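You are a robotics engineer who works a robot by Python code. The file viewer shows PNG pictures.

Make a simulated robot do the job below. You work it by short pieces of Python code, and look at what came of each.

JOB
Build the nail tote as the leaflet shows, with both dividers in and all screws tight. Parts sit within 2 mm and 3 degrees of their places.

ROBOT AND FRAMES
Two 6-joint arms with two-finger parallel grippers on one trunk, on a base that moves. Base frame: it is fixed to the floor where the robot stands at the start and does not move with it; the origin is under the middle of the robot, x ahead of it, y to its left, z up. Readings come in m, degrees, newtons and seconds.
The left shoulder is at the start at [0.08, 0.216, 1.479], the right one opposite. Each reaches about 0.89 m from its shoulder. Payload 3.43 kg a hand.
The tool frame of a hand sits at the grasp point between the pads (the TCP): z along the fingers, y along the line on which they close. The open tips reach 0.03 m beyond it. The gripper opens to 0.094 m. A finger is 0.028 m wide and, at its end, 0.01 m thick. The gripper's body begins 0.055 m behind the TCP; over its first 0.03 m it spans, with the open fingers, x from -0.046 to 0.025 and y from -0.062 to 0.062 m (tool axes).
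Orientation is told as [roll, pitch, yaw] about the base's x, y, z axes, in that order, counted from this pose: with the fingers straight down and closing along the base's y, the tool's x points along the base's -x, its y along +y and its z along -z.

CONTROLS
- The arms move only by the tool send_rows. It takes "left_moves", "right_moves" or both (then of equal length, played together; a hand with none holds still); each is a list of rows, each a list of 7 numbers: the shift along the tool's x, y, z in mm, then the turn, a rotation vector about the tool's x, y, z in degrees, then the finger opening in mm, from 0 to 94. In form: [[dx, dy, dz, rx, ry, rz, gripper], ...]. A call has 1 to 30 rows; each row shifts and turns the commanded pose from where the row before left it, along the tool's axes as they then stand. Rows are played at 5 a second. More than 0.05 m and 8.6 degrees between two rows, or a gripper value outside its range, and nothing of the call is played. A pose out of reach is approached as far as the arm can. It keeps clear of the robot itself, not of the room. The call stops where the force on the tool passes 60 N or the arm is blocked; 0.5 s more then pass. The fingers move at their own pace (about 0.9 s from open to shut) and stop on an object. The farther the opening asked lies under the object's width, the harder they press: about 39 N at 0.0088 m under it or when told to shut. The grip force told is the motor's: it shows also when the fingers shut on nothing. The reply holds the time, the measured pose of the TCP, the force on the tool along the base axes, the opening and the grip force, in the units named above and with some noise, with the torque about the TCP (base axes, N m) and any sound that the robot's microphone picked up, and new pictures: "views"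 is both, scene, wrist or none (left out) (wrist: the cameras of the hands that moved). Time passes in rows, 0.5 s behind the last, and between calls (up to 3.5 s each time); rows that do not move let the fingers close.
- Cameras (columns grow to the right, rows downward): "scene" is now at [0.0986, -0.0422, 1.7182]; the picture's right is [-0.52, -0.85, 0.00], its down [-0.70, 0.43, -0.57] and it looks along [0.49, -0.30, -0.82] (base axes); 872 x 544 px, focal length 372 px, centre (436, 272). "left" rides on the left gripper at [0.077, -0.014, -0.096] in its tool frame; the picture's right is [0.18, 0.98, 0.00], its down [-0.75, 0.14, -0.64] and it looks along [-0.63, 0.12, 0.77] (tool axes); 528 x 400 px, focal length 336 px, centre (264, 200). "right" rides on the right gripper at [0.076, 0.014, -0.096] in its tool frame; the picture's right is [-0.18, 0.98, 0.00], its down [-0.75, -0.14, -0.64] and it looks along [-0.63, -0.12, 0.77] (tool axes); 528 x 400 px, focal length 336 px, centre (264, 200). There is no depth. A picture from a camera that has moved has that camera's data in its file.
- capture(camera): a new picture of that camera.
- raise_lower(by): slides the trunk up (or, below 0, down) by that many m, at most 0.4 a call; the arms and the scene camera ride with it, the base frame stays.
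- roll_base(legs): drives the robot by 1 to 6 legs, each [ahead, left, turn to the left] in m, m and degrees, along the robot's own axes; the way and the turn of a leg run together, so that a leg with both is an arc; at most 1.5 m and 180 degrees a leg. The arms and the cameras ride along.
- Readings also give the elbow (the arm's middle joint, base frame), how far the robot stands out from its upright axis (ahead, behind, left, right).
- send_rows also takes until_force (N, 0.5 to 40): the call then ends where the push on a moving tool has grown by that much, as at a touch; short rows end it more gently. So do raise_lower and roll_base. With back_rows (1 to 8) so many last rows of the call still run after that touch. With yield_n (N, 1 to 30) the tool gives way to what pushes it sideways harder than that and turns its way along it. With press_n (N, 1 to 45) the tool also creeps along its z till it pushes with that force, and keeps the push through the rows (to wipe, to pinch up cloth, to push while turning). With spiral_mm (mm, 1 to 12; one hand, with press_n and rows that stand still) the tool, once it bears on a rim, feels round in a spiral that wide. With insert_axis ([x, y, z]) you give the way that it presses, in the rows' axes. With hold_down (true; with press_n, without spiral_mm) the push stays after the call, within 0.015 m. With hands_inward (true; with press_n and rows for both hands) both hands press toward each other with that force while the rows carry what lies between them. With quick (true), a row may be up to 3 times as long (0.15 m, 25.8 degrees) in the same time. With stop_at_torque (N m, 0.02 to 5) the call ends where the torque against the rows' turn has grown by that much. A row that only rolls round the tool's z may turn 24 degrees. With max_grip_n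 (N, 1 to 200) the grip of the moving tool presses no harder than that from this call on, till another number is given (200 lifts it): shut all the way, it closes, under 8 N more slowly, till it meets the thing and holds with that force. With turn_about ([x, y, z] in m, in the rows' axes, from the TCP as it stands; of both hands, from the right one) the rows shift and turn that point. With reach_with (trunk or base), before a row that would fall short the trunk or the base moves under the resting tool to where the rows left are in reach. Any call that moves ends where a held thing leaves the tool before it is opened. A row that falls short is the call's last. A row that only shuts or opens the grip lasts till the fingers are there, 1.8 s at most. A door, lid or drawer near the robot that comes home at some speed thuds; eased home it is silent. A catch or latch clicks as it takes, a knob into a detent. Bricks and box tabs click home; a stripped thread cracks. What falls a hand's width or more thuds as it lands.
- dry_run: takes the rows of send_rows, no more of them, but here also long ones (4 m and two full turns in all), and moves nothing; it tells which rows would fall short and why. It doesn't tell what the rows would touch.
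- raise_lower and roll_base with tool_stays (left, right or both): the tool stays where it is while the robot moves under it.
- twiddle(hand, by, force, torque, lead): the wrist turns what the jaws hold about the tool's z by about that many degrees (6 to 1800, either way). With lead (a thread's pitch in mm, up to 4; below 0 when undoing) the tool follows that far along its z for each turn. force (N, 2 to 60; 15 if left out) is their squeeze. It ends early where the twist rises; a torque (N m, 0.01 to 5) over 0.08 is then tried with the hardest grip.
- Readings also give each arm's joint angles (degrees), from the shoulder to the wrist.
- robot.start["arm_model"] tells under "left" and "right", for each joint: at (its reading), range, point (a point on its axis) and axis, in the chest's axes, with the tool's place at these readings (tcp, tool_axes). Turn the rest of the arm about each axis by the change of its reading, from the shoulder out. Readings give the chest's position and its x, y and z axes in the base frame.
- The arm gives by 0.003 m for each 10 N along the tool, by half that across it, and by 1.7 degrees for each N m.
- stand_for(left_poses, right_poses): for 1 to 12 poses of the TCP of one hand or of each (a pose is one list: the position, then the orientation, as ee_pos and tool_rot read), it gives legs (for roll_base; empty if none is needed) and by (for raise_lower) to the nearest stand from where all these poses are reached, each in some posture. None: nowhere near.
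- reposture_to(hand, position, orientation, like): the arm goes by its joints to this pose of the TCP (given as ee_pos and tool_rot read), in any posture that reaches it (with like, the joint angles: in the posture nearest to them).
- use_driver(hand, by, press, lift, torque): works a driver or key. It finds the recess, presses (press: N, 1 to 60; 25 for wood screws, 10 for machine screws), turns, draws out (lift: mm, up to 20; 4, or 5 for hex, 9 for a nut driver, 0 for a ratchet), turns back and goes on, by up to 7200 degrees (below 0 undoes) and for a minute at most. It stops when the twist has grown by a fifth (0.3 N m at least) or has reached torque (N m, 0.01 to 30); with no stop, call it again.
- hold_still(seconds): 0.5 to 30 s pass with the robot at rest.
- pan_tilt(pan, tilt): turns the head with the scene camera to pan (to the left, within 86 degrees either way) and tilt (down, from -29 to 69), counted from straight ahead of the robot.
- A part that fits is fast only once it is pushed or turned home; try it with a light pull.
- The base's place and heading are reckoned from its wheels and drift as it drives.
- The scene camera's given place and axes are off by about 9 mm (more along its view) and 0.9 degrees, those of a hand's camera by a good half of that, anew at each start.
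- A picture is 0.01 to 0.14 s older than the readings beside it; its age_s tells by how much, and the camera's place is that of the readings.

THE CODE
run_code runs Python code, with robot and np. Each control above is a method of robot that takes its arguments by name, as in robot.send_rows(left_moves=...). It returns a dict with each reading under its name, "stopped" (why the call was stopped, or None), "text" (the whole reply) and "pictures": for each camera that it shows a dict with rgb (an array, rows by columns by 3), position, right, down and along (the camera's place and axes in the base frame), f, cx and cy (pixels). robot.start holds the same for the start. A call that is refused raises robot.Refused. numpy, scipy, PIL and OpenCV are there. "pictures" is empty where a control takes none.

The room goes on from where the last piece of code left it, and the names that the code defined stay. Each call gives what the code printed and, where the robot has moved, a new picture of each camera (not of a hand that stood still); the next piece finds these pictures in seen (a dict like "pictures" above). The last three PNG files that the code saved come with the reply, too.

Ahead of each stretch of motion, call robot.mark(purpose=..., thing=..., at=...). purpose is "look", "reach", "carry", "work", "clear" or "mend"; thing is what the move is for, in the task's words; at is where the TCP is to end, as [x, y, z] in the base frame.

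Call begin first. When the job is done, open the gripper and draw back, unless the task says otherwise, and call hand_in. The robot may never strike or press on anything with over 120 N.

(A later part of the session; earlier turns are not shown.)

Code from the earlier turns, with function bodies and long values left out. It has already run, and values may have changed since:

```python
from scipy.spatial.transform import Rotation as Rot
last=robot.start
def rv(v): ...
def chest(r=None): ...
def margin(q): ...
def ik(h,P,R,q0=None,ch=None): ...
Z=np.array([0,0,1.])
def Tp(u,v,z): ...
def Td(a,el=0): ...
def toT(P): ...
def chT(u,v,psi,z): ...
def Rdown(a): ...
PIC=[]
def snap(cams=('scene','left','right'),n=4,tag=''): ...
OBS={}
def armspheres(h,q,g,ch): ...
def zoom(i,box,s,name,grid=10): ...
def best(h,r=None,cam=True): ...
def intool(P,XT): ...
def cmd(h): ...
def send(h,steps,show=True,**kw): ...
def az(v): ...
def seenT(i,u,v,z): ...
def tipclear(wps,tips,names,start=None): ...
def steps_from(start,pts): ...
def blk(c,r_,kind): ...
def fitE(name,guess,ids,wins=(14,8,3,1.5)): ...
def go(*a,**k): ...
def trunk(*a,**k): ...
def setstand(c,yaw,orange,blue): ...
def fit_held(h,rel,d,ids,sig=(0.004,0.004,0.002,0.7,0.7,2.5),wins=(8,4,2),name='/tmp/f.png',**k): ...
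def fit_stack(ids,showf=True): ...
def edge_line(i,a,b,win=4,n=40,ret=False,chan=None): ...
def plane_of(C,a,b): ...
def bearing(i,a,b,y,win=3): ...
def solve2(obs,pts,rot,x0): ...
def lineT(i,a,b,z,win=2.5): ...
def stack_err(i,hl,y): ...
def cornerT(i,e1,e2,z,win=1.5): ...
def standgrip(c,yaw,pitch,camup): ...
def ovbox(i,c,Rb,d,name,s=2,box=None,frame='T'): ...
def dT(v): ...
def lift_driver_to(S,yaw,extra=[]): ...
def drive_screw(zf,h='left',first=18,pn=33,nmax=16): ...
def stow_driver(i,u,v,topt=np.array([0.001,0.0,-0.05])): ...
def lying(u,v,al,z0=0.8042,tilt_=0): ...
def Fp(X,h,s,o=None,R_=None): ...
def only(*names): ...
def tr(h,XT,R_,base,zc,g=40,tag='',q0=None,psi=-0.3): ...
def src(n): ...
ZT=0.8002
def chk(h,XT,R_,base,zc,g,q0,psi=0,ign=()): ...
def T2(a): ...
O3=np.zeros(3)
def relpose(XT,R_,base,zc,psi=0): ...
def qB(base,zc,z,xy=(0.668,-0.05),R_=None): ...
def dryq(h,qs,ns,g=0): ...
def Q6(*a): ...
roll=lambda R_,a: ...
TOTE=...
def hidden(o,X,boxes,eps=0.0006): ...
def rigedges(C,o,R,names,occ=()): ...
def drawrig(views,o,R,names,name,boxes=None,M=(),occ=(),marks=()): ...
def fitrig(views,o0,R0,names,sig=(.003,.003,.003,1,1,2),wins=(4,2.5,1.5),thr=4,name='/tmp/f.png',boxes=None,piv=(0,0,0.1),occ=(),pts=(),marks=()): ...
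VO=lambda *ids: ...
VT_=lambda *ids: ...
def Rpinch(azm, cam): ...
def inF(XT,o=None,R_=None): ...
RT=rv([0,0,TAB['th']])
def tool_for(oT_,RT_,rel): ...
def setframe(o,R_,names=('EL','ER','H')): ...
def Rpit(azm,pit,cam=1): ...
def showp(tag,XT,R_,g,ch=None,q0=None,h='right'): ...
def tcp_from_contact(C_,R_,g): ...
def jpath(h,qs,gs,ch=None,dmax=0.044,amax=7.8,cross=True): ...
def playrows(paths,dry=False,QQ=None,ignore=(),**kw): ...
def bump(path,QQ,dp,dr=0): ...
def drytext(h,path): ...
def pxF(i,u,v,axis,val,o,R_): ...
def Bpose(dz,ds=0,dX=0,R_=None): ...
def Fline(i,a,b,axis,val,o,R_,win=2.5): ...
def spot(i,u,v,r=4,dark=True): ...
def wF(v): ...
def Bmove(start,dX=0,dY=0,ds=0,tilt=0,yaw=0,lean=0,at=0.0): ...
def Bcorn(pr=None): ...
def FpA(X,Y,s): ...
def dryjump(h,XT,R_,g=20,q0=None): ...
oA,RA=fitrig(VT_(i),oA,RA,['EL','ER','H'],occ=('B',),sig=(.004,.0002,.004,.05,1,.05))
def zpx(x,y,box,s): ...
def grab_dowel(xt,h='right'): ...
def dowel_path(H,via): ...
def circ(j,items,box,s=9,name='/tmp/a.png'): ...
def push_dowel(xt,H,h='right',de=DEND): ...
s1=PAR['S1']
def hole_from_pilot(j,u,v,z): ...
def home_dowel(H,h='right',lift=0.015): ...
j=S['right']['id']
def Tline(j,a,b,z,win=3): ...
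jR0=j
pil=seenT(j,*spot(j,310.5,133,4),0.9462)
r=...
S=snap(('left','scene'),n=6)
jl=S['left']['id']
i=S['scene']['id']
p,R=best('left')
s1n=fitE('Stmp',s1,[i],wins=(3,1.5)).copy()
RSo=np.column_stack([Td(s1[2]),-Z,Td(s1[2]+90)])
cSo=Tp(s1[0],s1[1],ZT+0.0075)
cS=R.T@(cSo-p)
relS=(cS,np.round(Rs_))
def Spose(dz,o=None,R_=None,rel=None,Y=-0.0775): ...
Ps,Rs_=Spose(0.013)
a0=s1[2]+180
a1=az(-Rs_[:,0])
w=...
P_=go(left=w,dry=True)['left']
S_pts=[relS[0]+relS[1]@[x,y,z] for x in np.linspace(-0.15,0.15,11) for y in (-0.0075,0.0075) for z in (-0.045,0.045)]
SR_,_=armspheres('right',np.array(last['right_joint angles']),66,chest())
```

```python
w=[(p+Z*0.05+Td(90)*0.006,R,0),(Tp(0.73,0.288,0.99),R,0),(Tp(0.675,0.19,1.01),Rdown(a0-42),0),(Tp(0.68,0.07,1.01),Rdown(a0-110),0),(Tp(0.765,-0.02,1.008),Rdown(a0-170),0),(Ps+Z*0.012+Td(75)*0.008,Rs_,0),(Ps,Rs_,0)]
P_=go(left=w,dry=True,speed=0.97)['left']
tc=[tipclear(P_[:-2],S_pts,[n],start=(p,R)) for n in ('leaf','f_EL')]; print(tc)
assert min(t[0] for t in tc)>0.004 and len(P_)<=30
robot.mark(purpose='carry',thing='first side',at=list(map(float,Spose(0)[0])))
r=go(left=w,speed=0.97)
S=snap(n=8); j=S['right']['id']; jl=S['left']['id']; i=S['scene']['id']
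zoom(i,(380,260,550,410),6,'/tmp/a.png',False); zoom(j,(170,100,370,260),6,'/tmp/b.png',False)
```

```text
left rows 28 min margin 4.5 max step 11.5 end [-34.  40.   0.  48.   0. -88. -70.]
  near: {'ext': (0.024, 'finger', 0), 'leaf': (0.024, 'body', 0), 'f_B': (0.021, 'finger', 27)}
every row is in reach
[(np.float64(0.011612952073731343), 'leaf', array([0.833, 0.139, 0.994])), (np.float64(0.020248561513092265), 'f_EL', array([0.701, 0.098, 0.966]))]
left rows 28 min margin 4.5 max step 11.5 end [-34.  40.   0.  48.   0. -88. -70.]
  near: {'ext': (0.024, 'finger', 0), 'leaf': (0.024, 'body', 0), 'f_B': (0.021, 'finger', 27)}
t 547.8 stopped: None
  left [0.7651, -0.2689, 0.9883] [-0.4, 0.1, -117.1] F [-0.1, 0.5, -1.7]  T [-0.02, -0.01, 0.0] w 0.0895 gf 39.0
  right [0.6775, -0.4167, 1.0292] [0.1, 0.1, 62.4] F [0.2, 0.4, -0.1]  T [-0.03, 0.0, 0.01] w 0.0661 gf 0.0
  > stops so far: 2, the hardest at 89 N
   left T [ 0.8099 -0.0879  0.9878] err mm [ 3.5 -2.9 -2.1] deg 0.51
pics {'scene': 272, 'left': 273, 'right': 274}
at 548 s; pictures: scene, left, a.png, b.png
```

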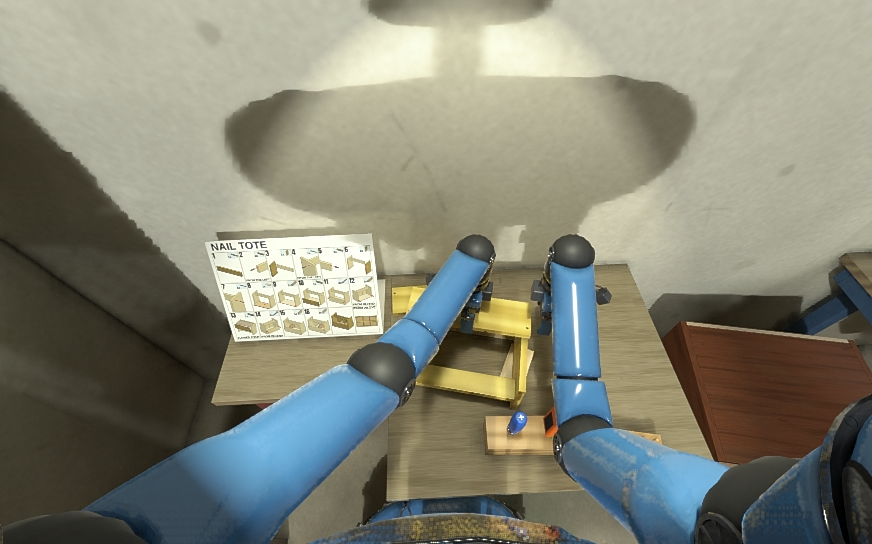

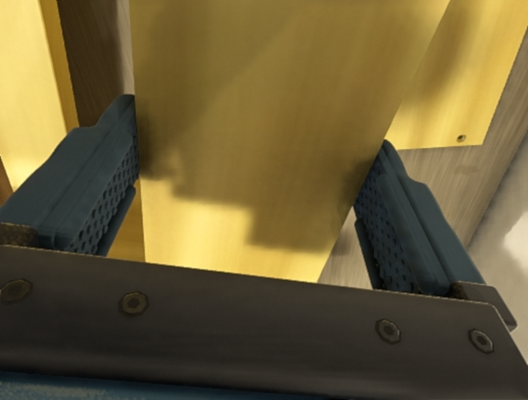

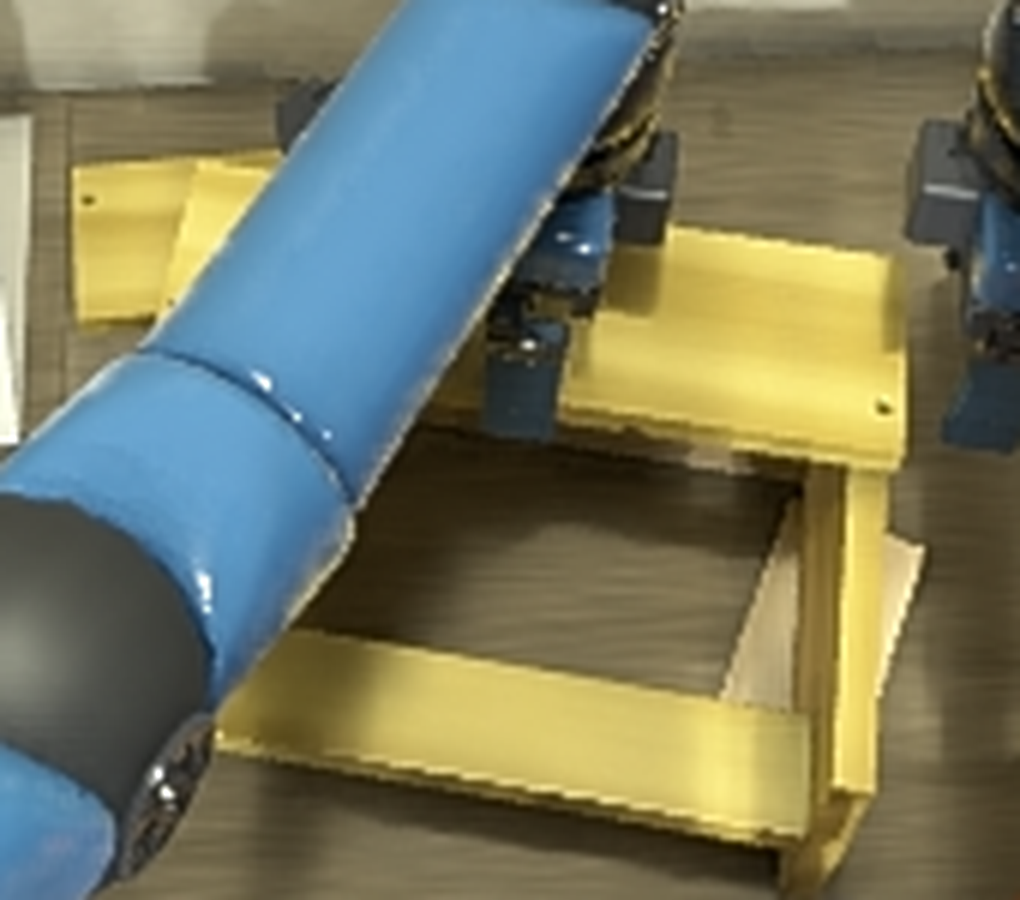

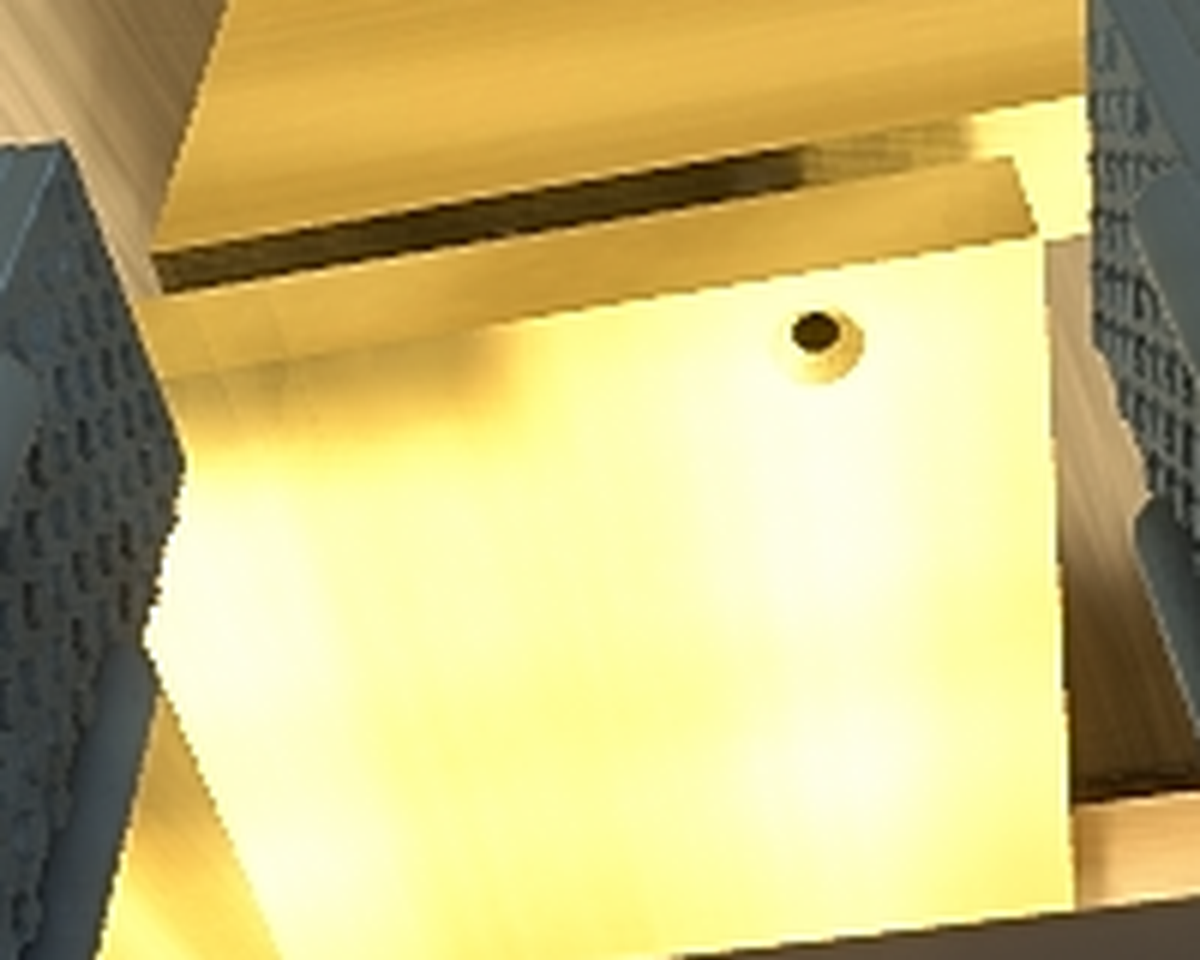

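```python
def side_vs_frame(j,i,jl,o,R_,rel,show=True,nm='SA',end='ER'):
    """offsets of the held side from its seat, in frame axes"""
    p,R=best('left'); c0=toT(p+R@rel[0]); R0=RT.T@R@rel[1]; os_=c0-R0@TOTE[nm][0]
    TOTE['_S']=(TOTE[nm][0]+R_.T@(os_-o),TOTE[nm][1])
    print('arm:',[(inF(os_+R0@[x,-0.07,0.0337],o,R_)*1000).round(1) for x in (0.1425,-0.1425)])
    oh,Rh=fitrig(VT_(j),o,R_,[end],occ=('_S','H','B'),sig=(.002,.0003,.002,.1,.15,.1),piv=(-0.1425,-0.07,0.05),name=None)
    o1,R1=fitrig(VT_(j),os_,R0,[nm],sig=(.002,.001,.002,.3,.4,.3),piv=(-0.1425,-0.07,0.05),name='/tmp/f.png' if show else None,boxes=[(150,60,400,290)])
    print('right cam:',[(inF(o1+R1@[x,-0.07,0.0337],oh,Rh)*1000).round(1) for x in (0.1425,-0.1425)])
    o2,R2=fitrig(VT_(i),os_,R0,[nm],sig=(.003,.0007,.003,.2,.5,.2),piv=(0,-0.07,0.05),name='/tmp/g.png' if show else None)
    print('scene:',[(inF(o2+R2@[x,-0.07,0.0337],o,R_)*1000).round(1) for x in (0.1425,-0.1425)])
    return oh,Rh,o1,R1
oh,Rh,o1,R1=side_vs_frame(j,i,jl,oA,RA,relS)
print('pilot',(pxF(jR0,*spot(jR0,310.5,133,4),1,-0.07,oh,Rh)*1000).round(1),'side hole',(pxF(j,*zpx(818,343,(170,100),6),1,-0.085,o1,R1)*1000).round(1))
print('handle in left cam',Fline(jl,(42,10),(66,110),1,-0.00875,oA,RA,win=4),'side edge',Fline(jl,(129,10),(132,85),1,-0.0965,oA,RA,win=3),Fline(jl,(446,10),(322,275),1,-0.0965,oA,RA,win=4))
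```

```text
arm: [array([141.7, -81. ,  30.8]), array([-143.3,  -80.7,   28.2])]
edges [5] rms 0.50 shift mm/deg [ 0.35  0.04 -2.07 -0.06  0.02 -0.01] +- [0.18 0.25 0.25 0.08 0.08 0.07]
edges [5] rms 0.29 shift mm/deg [-0.37 -1.09 -1.49 -0.02  0.19 -0.09] +- [0.28 0.41 0.12 0.26 0.17 0.26]
right cam: [array([140.9, -82.4,  30.5]), array([-144.1,  -81.8,   28.8])]
edges [5] rms 0.42 shift mm/deg [ 0.87 -0.08 -0.7  -0.01 -0.05 -0.01] +- [0.52 0.67 0.72 0.2  0.34 0.2 ]
scene: [array([142.6, -81. ,  30.3]), array([-142.4,  -80.7,   27.4])]
pilot [-141.5  -70.    70.6] side hole [-143.1  -85.    70. ]
handle in left cam (array([ 14.8,  -8.8, 160.2]), array([-42.4,  -8.8, 159.4]), 0.11, 40) side edge (array([ 46.2, -96.5,  85.4]), array([ 23.8, -96.5,  85.3]), 0.11, 40) (array([ 63.9, -96.5,  -3.8]), array([-60. , -96.5,  -4.6]), 0.2, 37)
at 548 s; pictures: f.png, g.png
```

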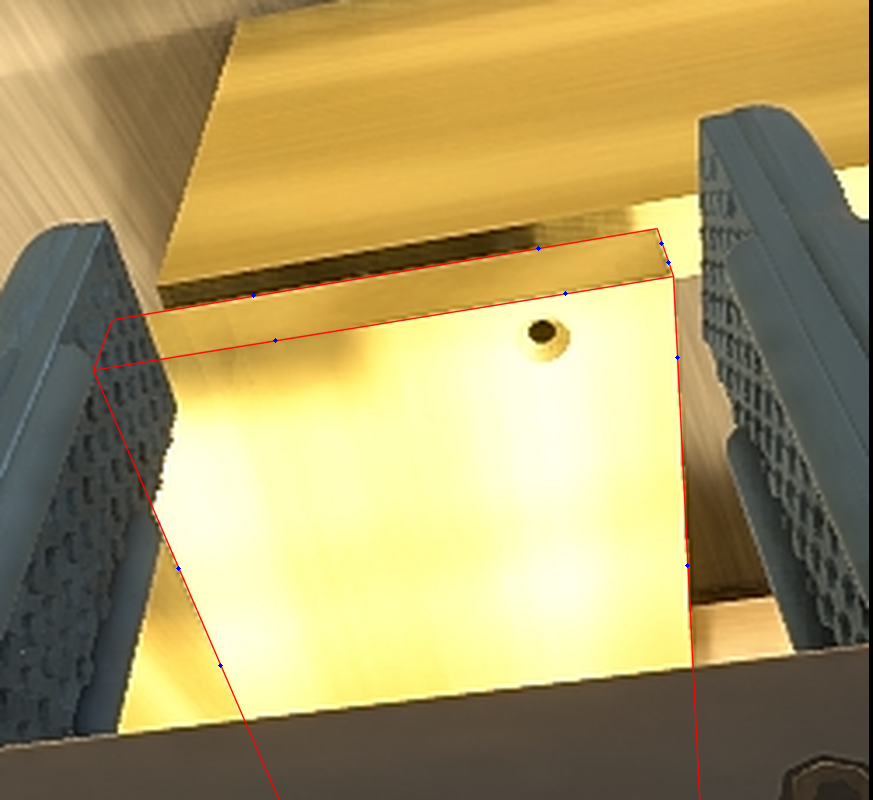

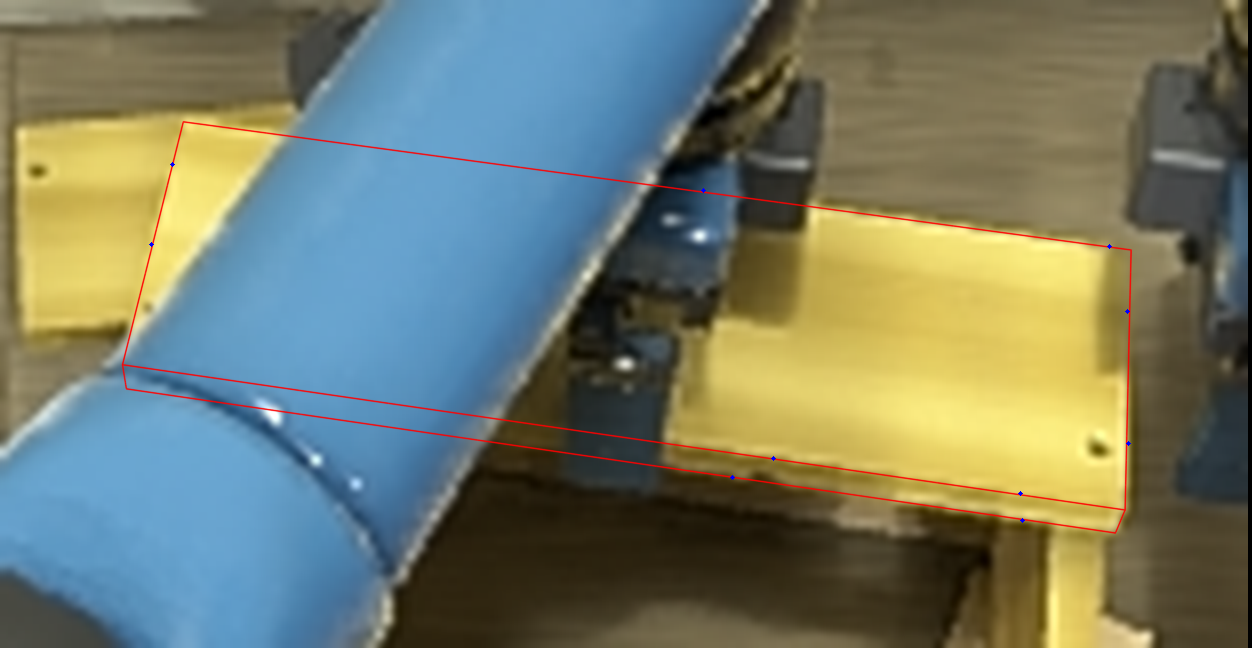

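```python
def Smove(start,dX=0,dY=0,ds=0,tilt=0,yaw=0,lean=0,at=0.0,rel=None,R_=None):
    """move the held side about a point on its dowel line; tilt>0 lowers the left end, yaw>0 brings the left end toward the handle"""
    rel=rel or relS; Rw=RT@(RA if R_ is None else R_); p,R=start; piv=p+R@(rel[0]+rel[1]@[at,0.0075,-0.010]); dR=rv(Rw@[lean,-yaw,tilt])
    return piv+Rw@[dX,dY,ds]+dR@(p-piv),dR@R
st=cmd('left'); t1=Smove(st,dX=0.0013,dY=0.0003,ds=0.004,yaw=-0.4)
r=send('left',steps_from(st,[(*t1,0),(*t1,0)]),show=False)
S=snap(n=8); j=S['right']['id']; jl=S['left']['id']; i=S['scene']['id']
oh,Rh,o1,R1=side_vs_frame(j,i,jl,oA,RA,relS)
print('handle in left cam',Fline(jl,(38,10),(62,110),1,-0.00875,oA,RA,win=6),'side edge',Fline(jl,(446,10),(322,275),1,-0.0965,oA,RA,win=4))
```

```text
pics {'scene': 275, 'left': 276, 'right': 277}
arm: [array([143. , -80.1,  33.8]), array([-142. ,  -79.8,   33.8])]
edges [5] rms 0.49 shift mm/deg [ 0.45  0.02 -1.94 -0.06  0.01 -0.  ] +- [0.18 0.25 0.25 0.08 0.08 0.07]
edges [4] rms 0.21 shift mm/deg [-0.52 -1.1  -1.58 -0.03  0.17 -0.07] +- [0.26 0.38 0.16 0.27 0.19 0.26]
right cam: [array([142. , -81.5,  33.3]), array([-143. ,  -80.9,   34.2])]
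edges [5] rms 0.25 shift mm/deg [ 0.59 -0.1  -1.   -0.01  0.03 -0.01] +- [0.49 0.67 0.69 0.2  0.32 0.2 ]
scene: [array([143.6, -80.2,  32.7]), array([-141.4,  -79.9,   32.9])]
handle in left cam (array([ 18.1,  -8.8, 162.3]), array([-37.8,  -8.8, 160.4]), 0.37, 38) side edge (array([ 64.3, -96.5,   0.1]), array([-58.8, -96.5,   0.6]), 0.14, 33)
at 548 s; pictures: scene, left, f.png, g.png
```

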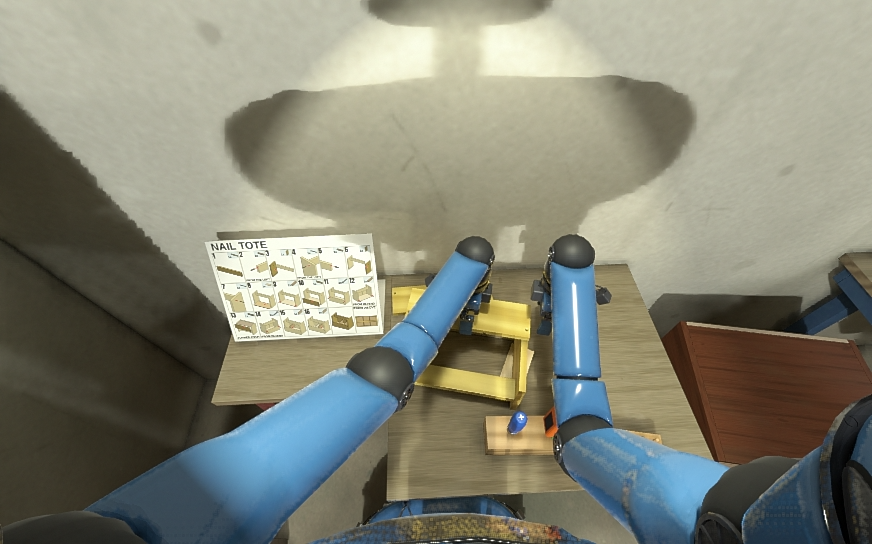

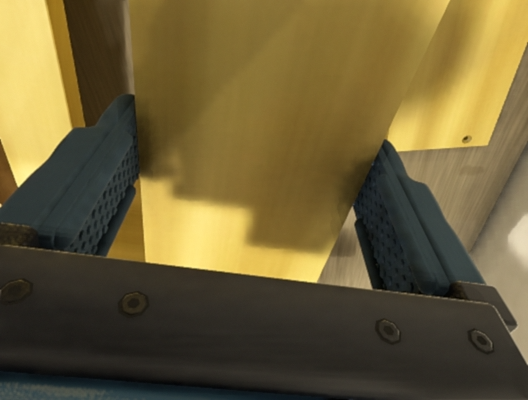

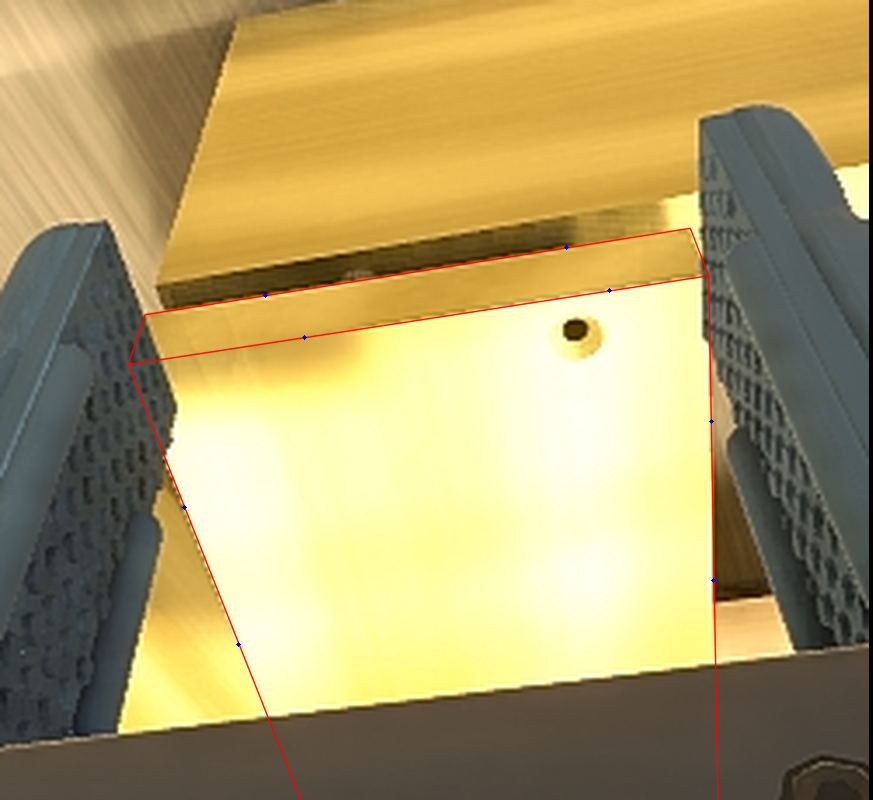

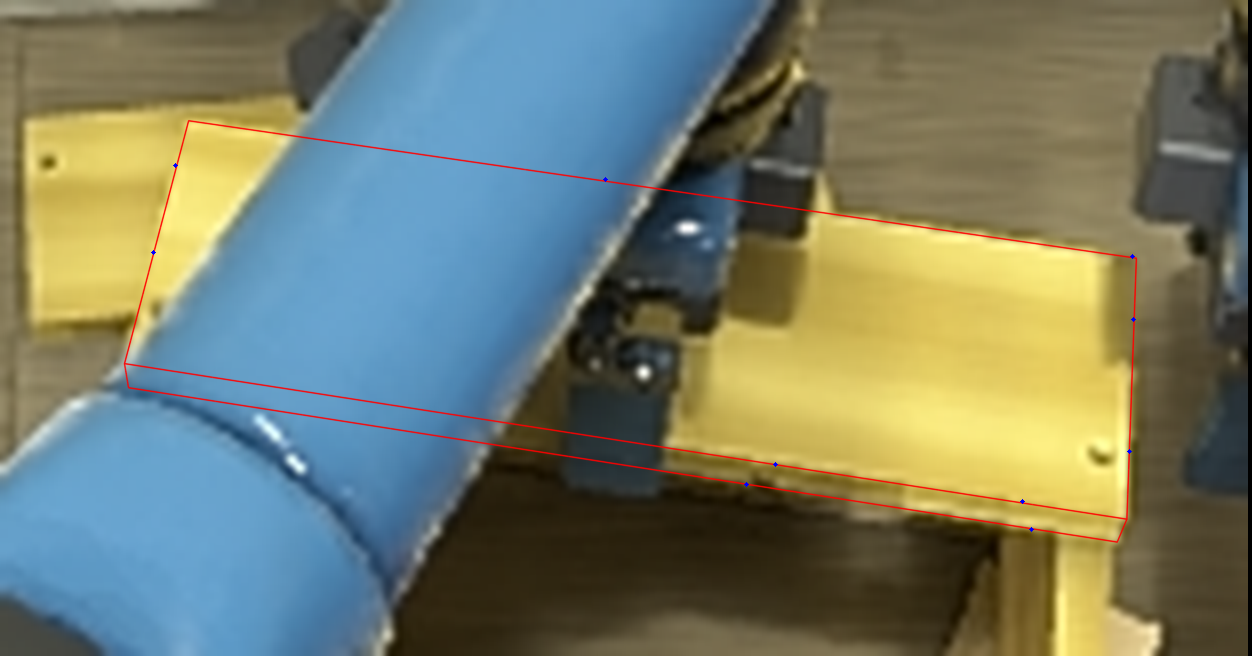

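```python
robot.mark(purpose='work',thing='first side',at=list(map(float,Spose(0)[0])))
r=send('left',[(-Z*0.002,O3,0)]*8,until_force=20)
S=snap(n=8); j=S['right']['id']; jl=S['left']['id']; i=S['scene']['id']
oh,Rh,o1,R1=side_vs_frame(j,i,jl,oA,RA,relS)
```

```text
t 550.4 stopped: None
  left [0.7642, -0.2666, 0.9788] [0.0, 0.1, -117.6] F [-2.1, 3.4, 17.5]  T [0.05, 0.03, -0.06] w 0.0895 gf 38.7
  right [0.6751, -0.415, 1.031] [0.0, 0.2, 62.4] F [0.0, -0.3, -0.1]  T [-0.03, 0.02, -0.01] w 0.0661 gf 0.1
  > stops so far: 2, the hardest at 89 N
pics {'scene': 278, 'left': 279, 'right': 280}
arm: [array([142. , -72.6,  31.9]), array([-143. ,  -72.7,   32.1])]
edges [5] rms 0.46 shift mm/deg [ 0.51  0.21 -3.06 -0.03  0.17 -0.05] +- [0.2  0.24 0.26 0.08 0.09 0.07]
edges [5] rms 0.27 shift mm/deg [ 0.71 -0.78 -1.42 -0.01  0.03 -0.06] +- [0.27 0.41 0.12 0.26 0.16 0.26]
right cam: [array([142.2, -73.7,  34.2]), array([-142.8,  -73.7,   33.8])]
edges [5] rms 0.40 shift mm/deg [ 1.39 -0.15 -0.54 -0.01  0.04 -0.01] +- [0.52 0.67 0.71 0.2  0.33 0.2 ]
scene: [array([143.4, -72.8,  31.3]), array([-141.6,  -72.8,   31.7])]
at 550 s; pictures: scene, left, f.png, g.png
```

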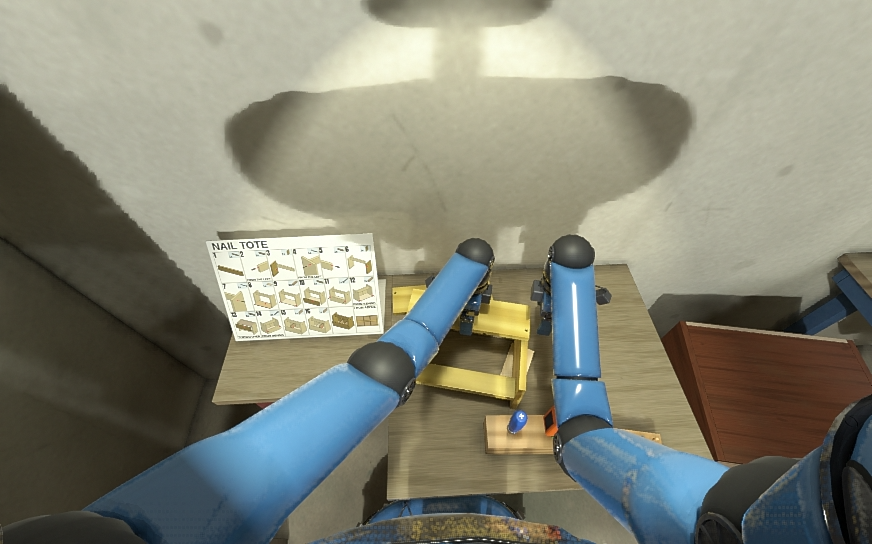

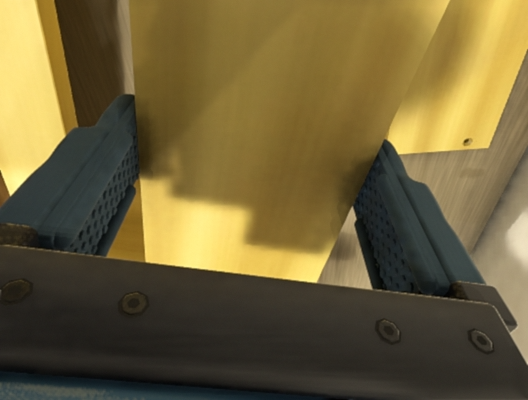

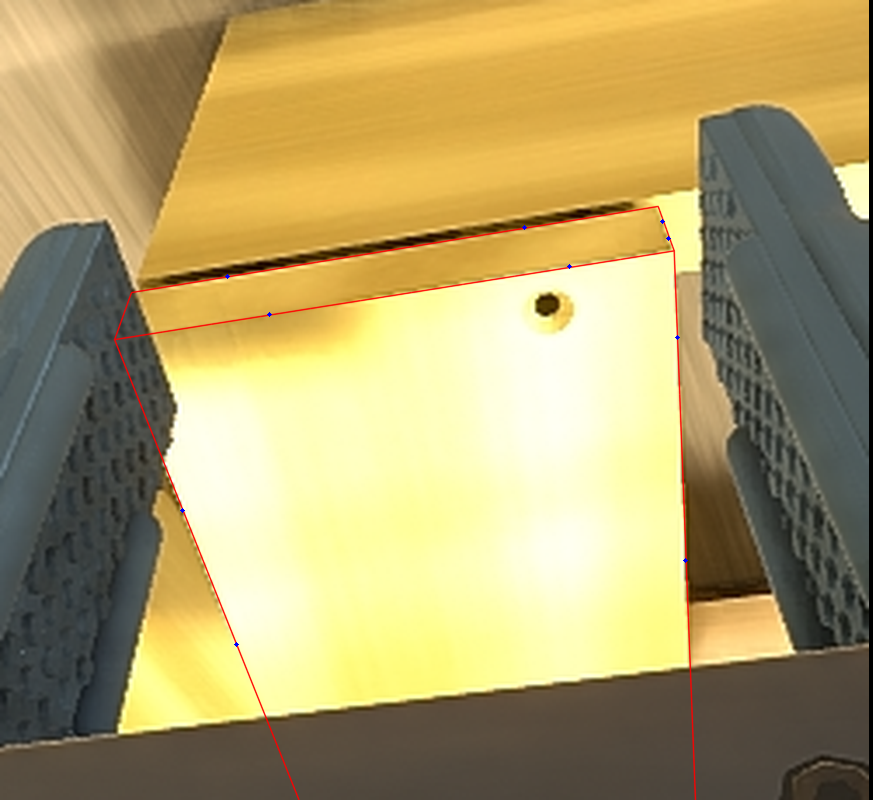

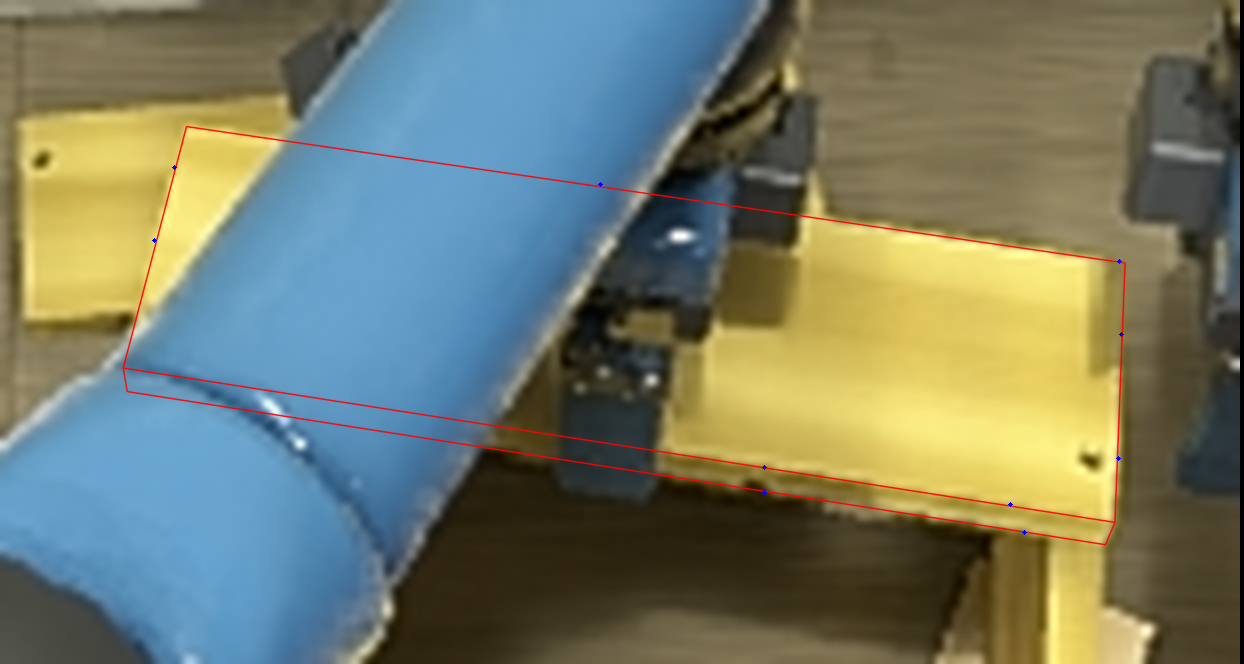

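```python
r=send('left',[(O3,O3,0)]*10,press_n=44); print(r.get('heard'))
S=snap(n=8); j=S['right']['id']; jl=S['left']['id']; i=S['scene']['id']
oh,Rh,o1,R1=side_vs_frame(j,i,jl,oA,RA,relS)
```

```text
t 552.7 stopped: None
  left [0.7639, -0.2661, 0.964] [-0.3, -0.1, -117.6] F [-6.6, 6.1, 40.7] [-5.03, 5.78, 32.93] T [0.24, 0.35, 0.02] w 0.0895 gf 39.6
  right [0.6724, -0.4141, 1.0344] [-0.1, 0.1, 62.3] F [-0.3, 0.9, 0.4] [0.18, -0.07, -0.01] T [0.0, 0.05, 0.02] w 0.0661 gf 0.0
  > stops so far: 2, the hardest at 89 N
None
pics {'scene': 281, 'left': 282, 'right': 283}
arm: [array([141.6, -57.9,  31.8]), array([-143.4,  -58.3,   31.6])]
edges [5] rms 0.65 shift mm/deg [ 0.3   0.35 -1.85 -0.06  0.12 -0.06] +- [0.22 0.25 0.29 0.09 0.1  0.07]
edges [4] rms 10.17 shift mm/deg [-0.03 -0.52  1.72 -0.05  0.11 -0.23] +- [0.49 0.96 0.23 0.29 0.2  0.3 ]
right cam: [array([141.3, -59.6,  35.4]), array([-143.7,  -59.2,   35.2])]
edges [4] rms 0.77 shift mm/deg [-0.59 -0.27 -5.82 -0.03 -0.22  0.04] +- [0.68 0.69 0.79 0.2  0.39 0.2 ]
scene: [array([141.1, -58.1,  26.5]), array([-143.9,  -58.7,   25.3])]
at 553 s; pictures: scene, left, f.png, g.png
```

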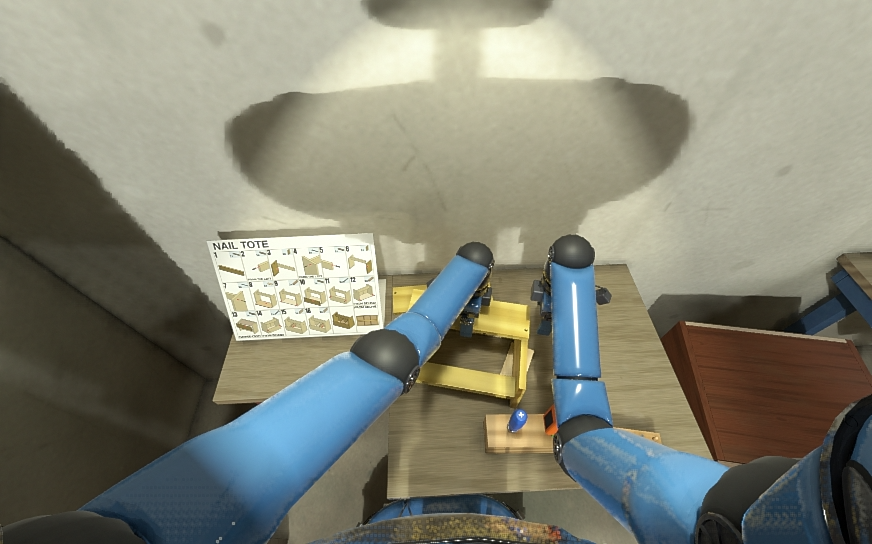

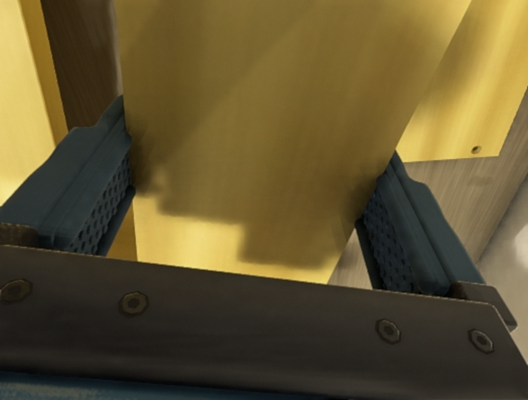

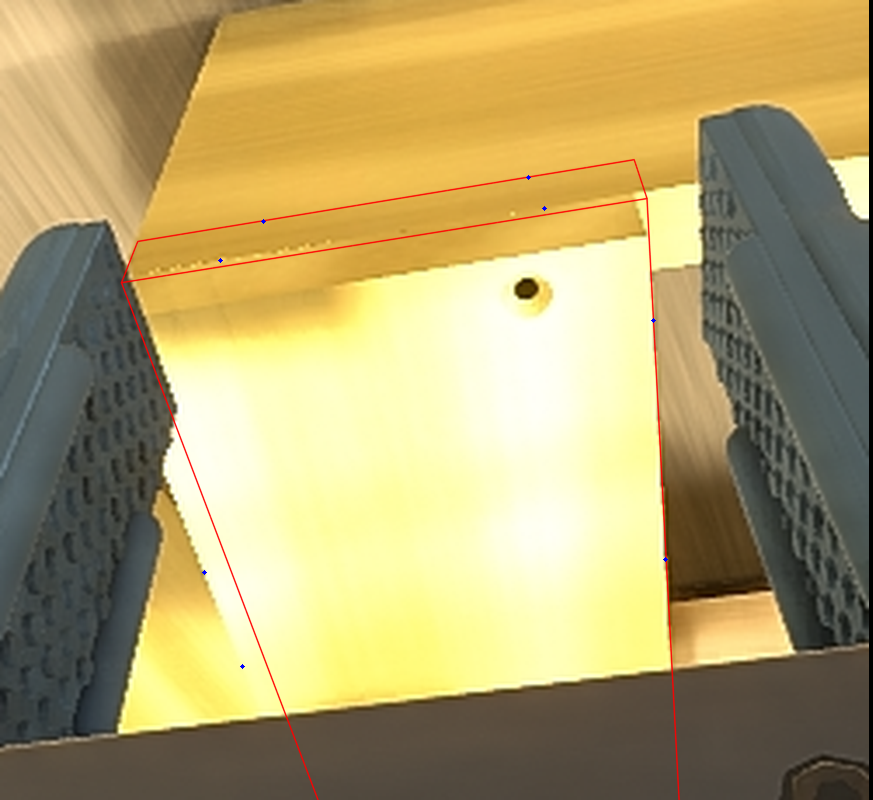

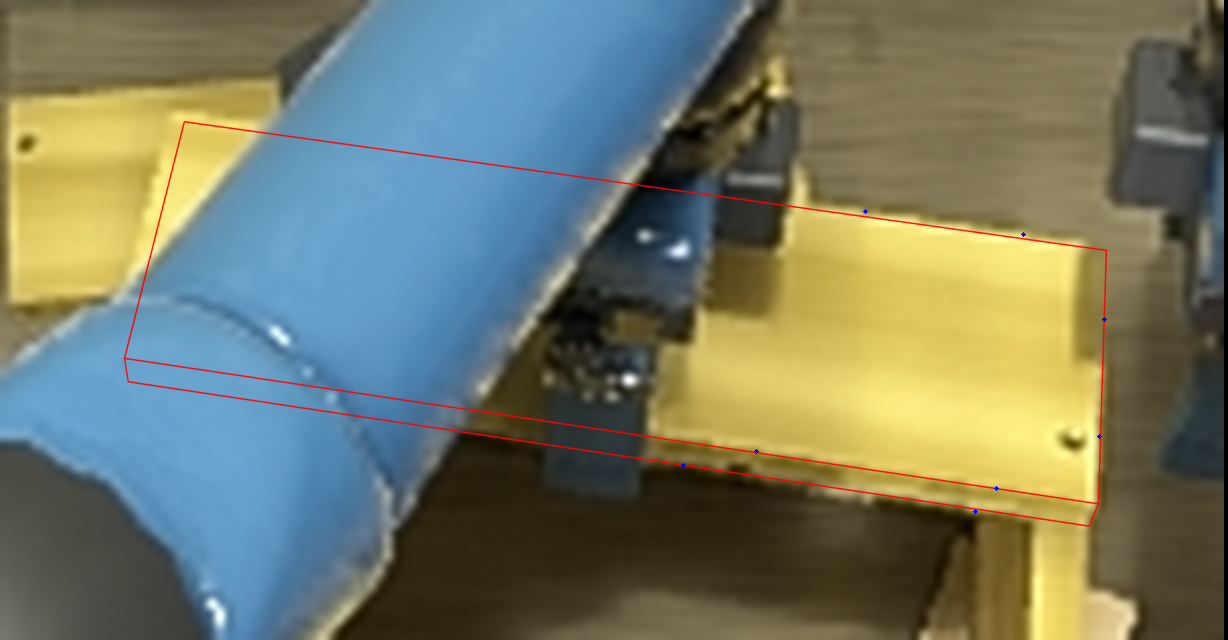

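```python
TOTE['_S']=TOTE['SA']
oh,Rh=fitrig(VT_(j),oA,RA,['ER'],occ=('SA','H','B'),sig=(.002,.0003,.002,.1,.15,.1),piv=(-0.1425,-0.07,0.05),name=None)
o1,R1=fitrig(VT_(j,jl,i),oh,Rh,['SA'],sig=(.002,.002,.002,.4,.4,.8),piv=(-0.1425,-0.07,0.05),name='/tmp/f.png')
print([(inF(o1+R1@[x,-0.07,0.0337],oh,Rh)*1000).round(1) for x in (0.1425,-0.1425)])
o1,R1=fitrig(VT_(jl),oA,RA,['SA'],sig=(.0005,.003,.003,1,.4,1.5),piv=(0,-0.07,0.05),name=None)
print([(inF(o1+R1@[x,-0.07,0.0337],oA,RA)*1000).round(1) for x in (0.1425,-0.1425)])
zoom(j,(170,100,370,200),6,'/tmp/b.png',False)
```

```text
edges [5] rms 0.62 shift mm/deg [ 0.24  0.36 -1.77 -0.06  0.16 -0.06] +- [0.18 0.25 0.27 0.09 0.08 0.07]
edges [5, 2, 5] rms 0.86 shift mm/deg [ 0.11  0.34  0.    0.22 -0.24 -0.48] +- [0.22 0.35 0.11 0.26 0.04 0.11]
[array([142.7, -72. ,  34.9]), array([-142.3,  -69.6,   33.7])]
edges [2] rms 0.13 shift mm/deg [ 0.   -0.22 -1.76 -0.04 -0.36 -1.05] +- [0.5  0.28 0.11 1.   0.09 0.2 ]
[array([142.6, -72.8,  32.8]), array([-142.4,  -67.6,   31.1])]
at 553 s; pictures: f.png, b.png
```

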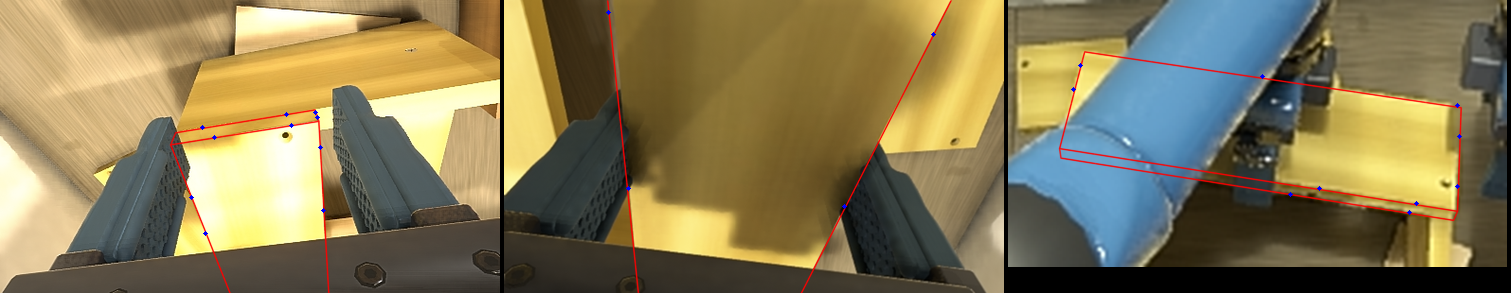

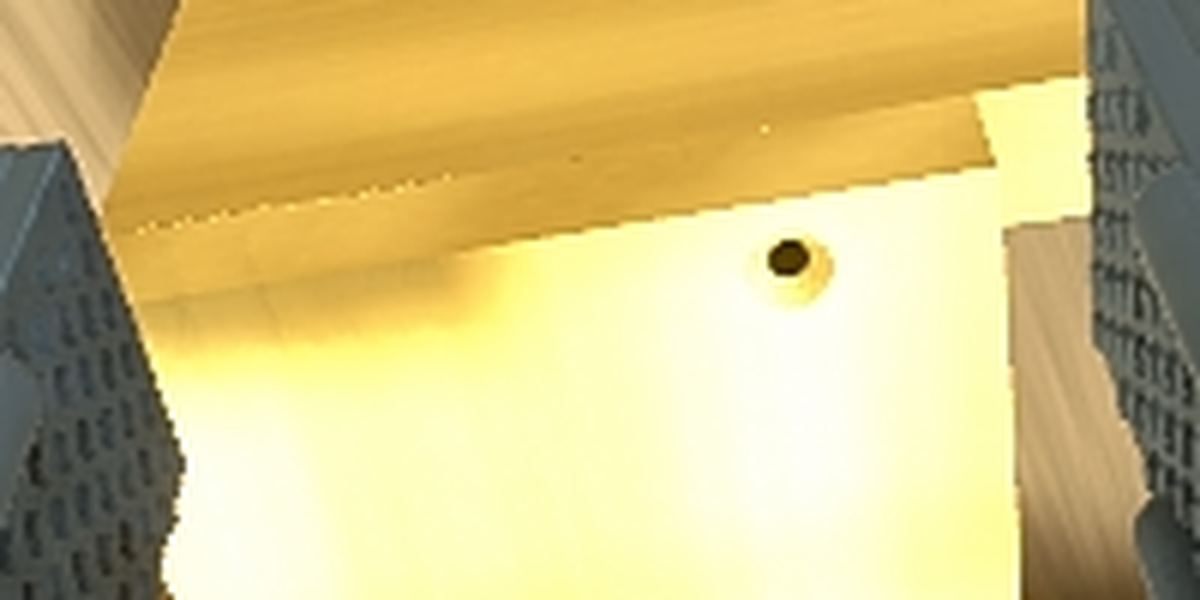

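```python
setframe(oA,RA,('EL','ER','H','B','SA'))
SL,SR=FpA(0.1425,-0.085,0.069),FpA(-0.1425,-0.085,0.069); print(SL,SR)
def mq(h,XT,R_,ch,q0):
    q=ik(h,Tp(*XT),R_,q0,ch); return None if q is None else (int(round(margin(q))),q.round(0)[[0,1,3,5]].astype(int).tolist())
for base in [(0.10,0.186),(0.10,0.16),(0.10,0.12),(0.11,0.16),(0.09,0.14)]:
    ch=chT(*base,0,1.503); q0=Q6(0,30,60,0,-100,0); print('==',base)
    for tag,XT,R_ in [('L hover',SL+[0,0,0.214],Rdown(0)),('L end',SL+[0,0,0.165],Rdown(0)),('R hover',SR+[0,0,0.214],Rdown(-10)),('R hover B',SR+[0,0,0.223],Rdown(-10)),('drv',(0.544,-0.241,0.975),Rdown(-5)),('drv hi',(0.544,-0.241,1.068),Rdown(-5)),('drv out',(0.544,-0.25,1.06),Rdown(-5)),('scr',blk(2,0,'screw')+[0,0,0.168],Rdown(-30)),('scr4',blk(4,0,'screw')+[0,0,0.168],Rdown(-30)),('scr hi',blk(2,0,'screw')+[0,0,0.214],Rdown(-30))]:
        print(' ',tag,mq('right',XT,R_,ch,q0),end=';')
    print()
```

```text
[0.8174 0.0583 0.9612] [ 0.748  -0.2181  0.9612]
== (0.1, 0.186)
  L hover (11, [-8, 58, 46, -104]);  L end (19, [-8, 57, 39, -96]);  R hover (1, [18, 48, 66, -114]);  R hover B (0, [18, 48, 67, -115]);  drv (14, [30, 11, 91, -101]);  drv hi (-2, [30, 14, 104, -117]);  drv out (-1, [31, 14, 102, -116]);  scr (13, [49, 22, 80, -102]);  scr4 (17, [54, 29, 69, -98]);  scr hi (5, [49, 23, 86, -110]);
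== (0.1, 0.16)
  L hover (13, [-10, 59, 43, -102]);  L end (21, [-10, 59, 35, -94]);  R hover (0, [16, 46, 69, -115]);  R hover B (-1, [16, 47, 69, -116]);  drv (13, [27, 9, 93, -102]);  drv hi (-3, [27, 12, 106, -118]);  drv out (-1, [28, 12, 104, -116]);  scr (11, [47, 19, 85, -104]);  scr4 (15, [52, 25, 75, -100]);  scr hi (4, [47, 20, 91, -111]);
== (0.1, 0.12)
  L hover (16, [-14, 62, 38, -99]);  L end (25, [-14, 63, 27, -90]);  R hover (-2, [12, 45, 72, -117]);  R hover B (-3, [12, 45, 73, -118]);  drv (12, [22, 6, 97, -103]);  drv hi (-4, [22, 9, 109, -119]);  drv out (-2, [23, 10, 108, -117]);  scr (9, [43, 14, 91, -106]);  scr4 (12, [49, 20, 83, -103]);  scr hi (2, [43, 16, 97, -113]);
== (0.11, 0.16)
  L hover (10, [-10, 56, 49, -105]);  L end (17, [-10, 55, 42, -98]);  R hover (-2, [16, 45, 72, -117]);  R hover B (-3, [16, 45, 73, -118]);  drv (13, [28, 7, 95, -102]);  drv hi (-3, [28, 11, 108, -118]);  drv out (-2, [29, 11, 106, -117]);  scr (11, [48, 18, 86, -104]);  scr4 (14, [53, 24, 77, -101]);  scr hi (3, [48, 19, 93, -112]);
== (0.09, 0.14)
  L hover (18, [-12, 64, 33, -97]);  L end (15, [-12, 68, 17, -84]);  R hover (1, [14, 47, 67, -114]);  R hover B (0, [14, 48, 68, -115]);  drv (13, [24, 9, 93, -102]);  drv hi (-3, [24, 12, 106, -118]);  drv out (-1, [25, 12, 104, -116]);  scr (11, [44, 18, 86, -104]);  scr4 (14, [50, 24, 78, -101]);  scr hi (3, [44, 19, 93, -112]);
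at 553 s; pictures: none, as the robot has not moved
```

```python
robot.mark(purpose='clear',thing='first side',at=list(map(float,best('left')[0]+Z*0.04)))
r=send('left',[(Z*0.012,O3,0),(Z*0.008,O3,0),(O3,O3,94)])
print(toT(best('left')[0]))
```

```text
t 554.0 stopped: None
  left [0.7635, -0.263, 0.9639] [-0.2, 0.0, -117.6] F [0.2, -0.5, 0.0]  T [0.01, 0.0, -0.02] w 0.094 gf 0.1
  right [0.677, -0.4157, 1.0315] [0.2, 0.1, 62.4] F [-0.1, -0.2, 0.5]  T [0.04, 0.0, 0.02] w 0.0661 gf 0.1
  > stops so far: 2, the hardest at 89 N
[ 0.8077 -0.0836  0.9647]
at 554 s; pictures: scene, right, left
```

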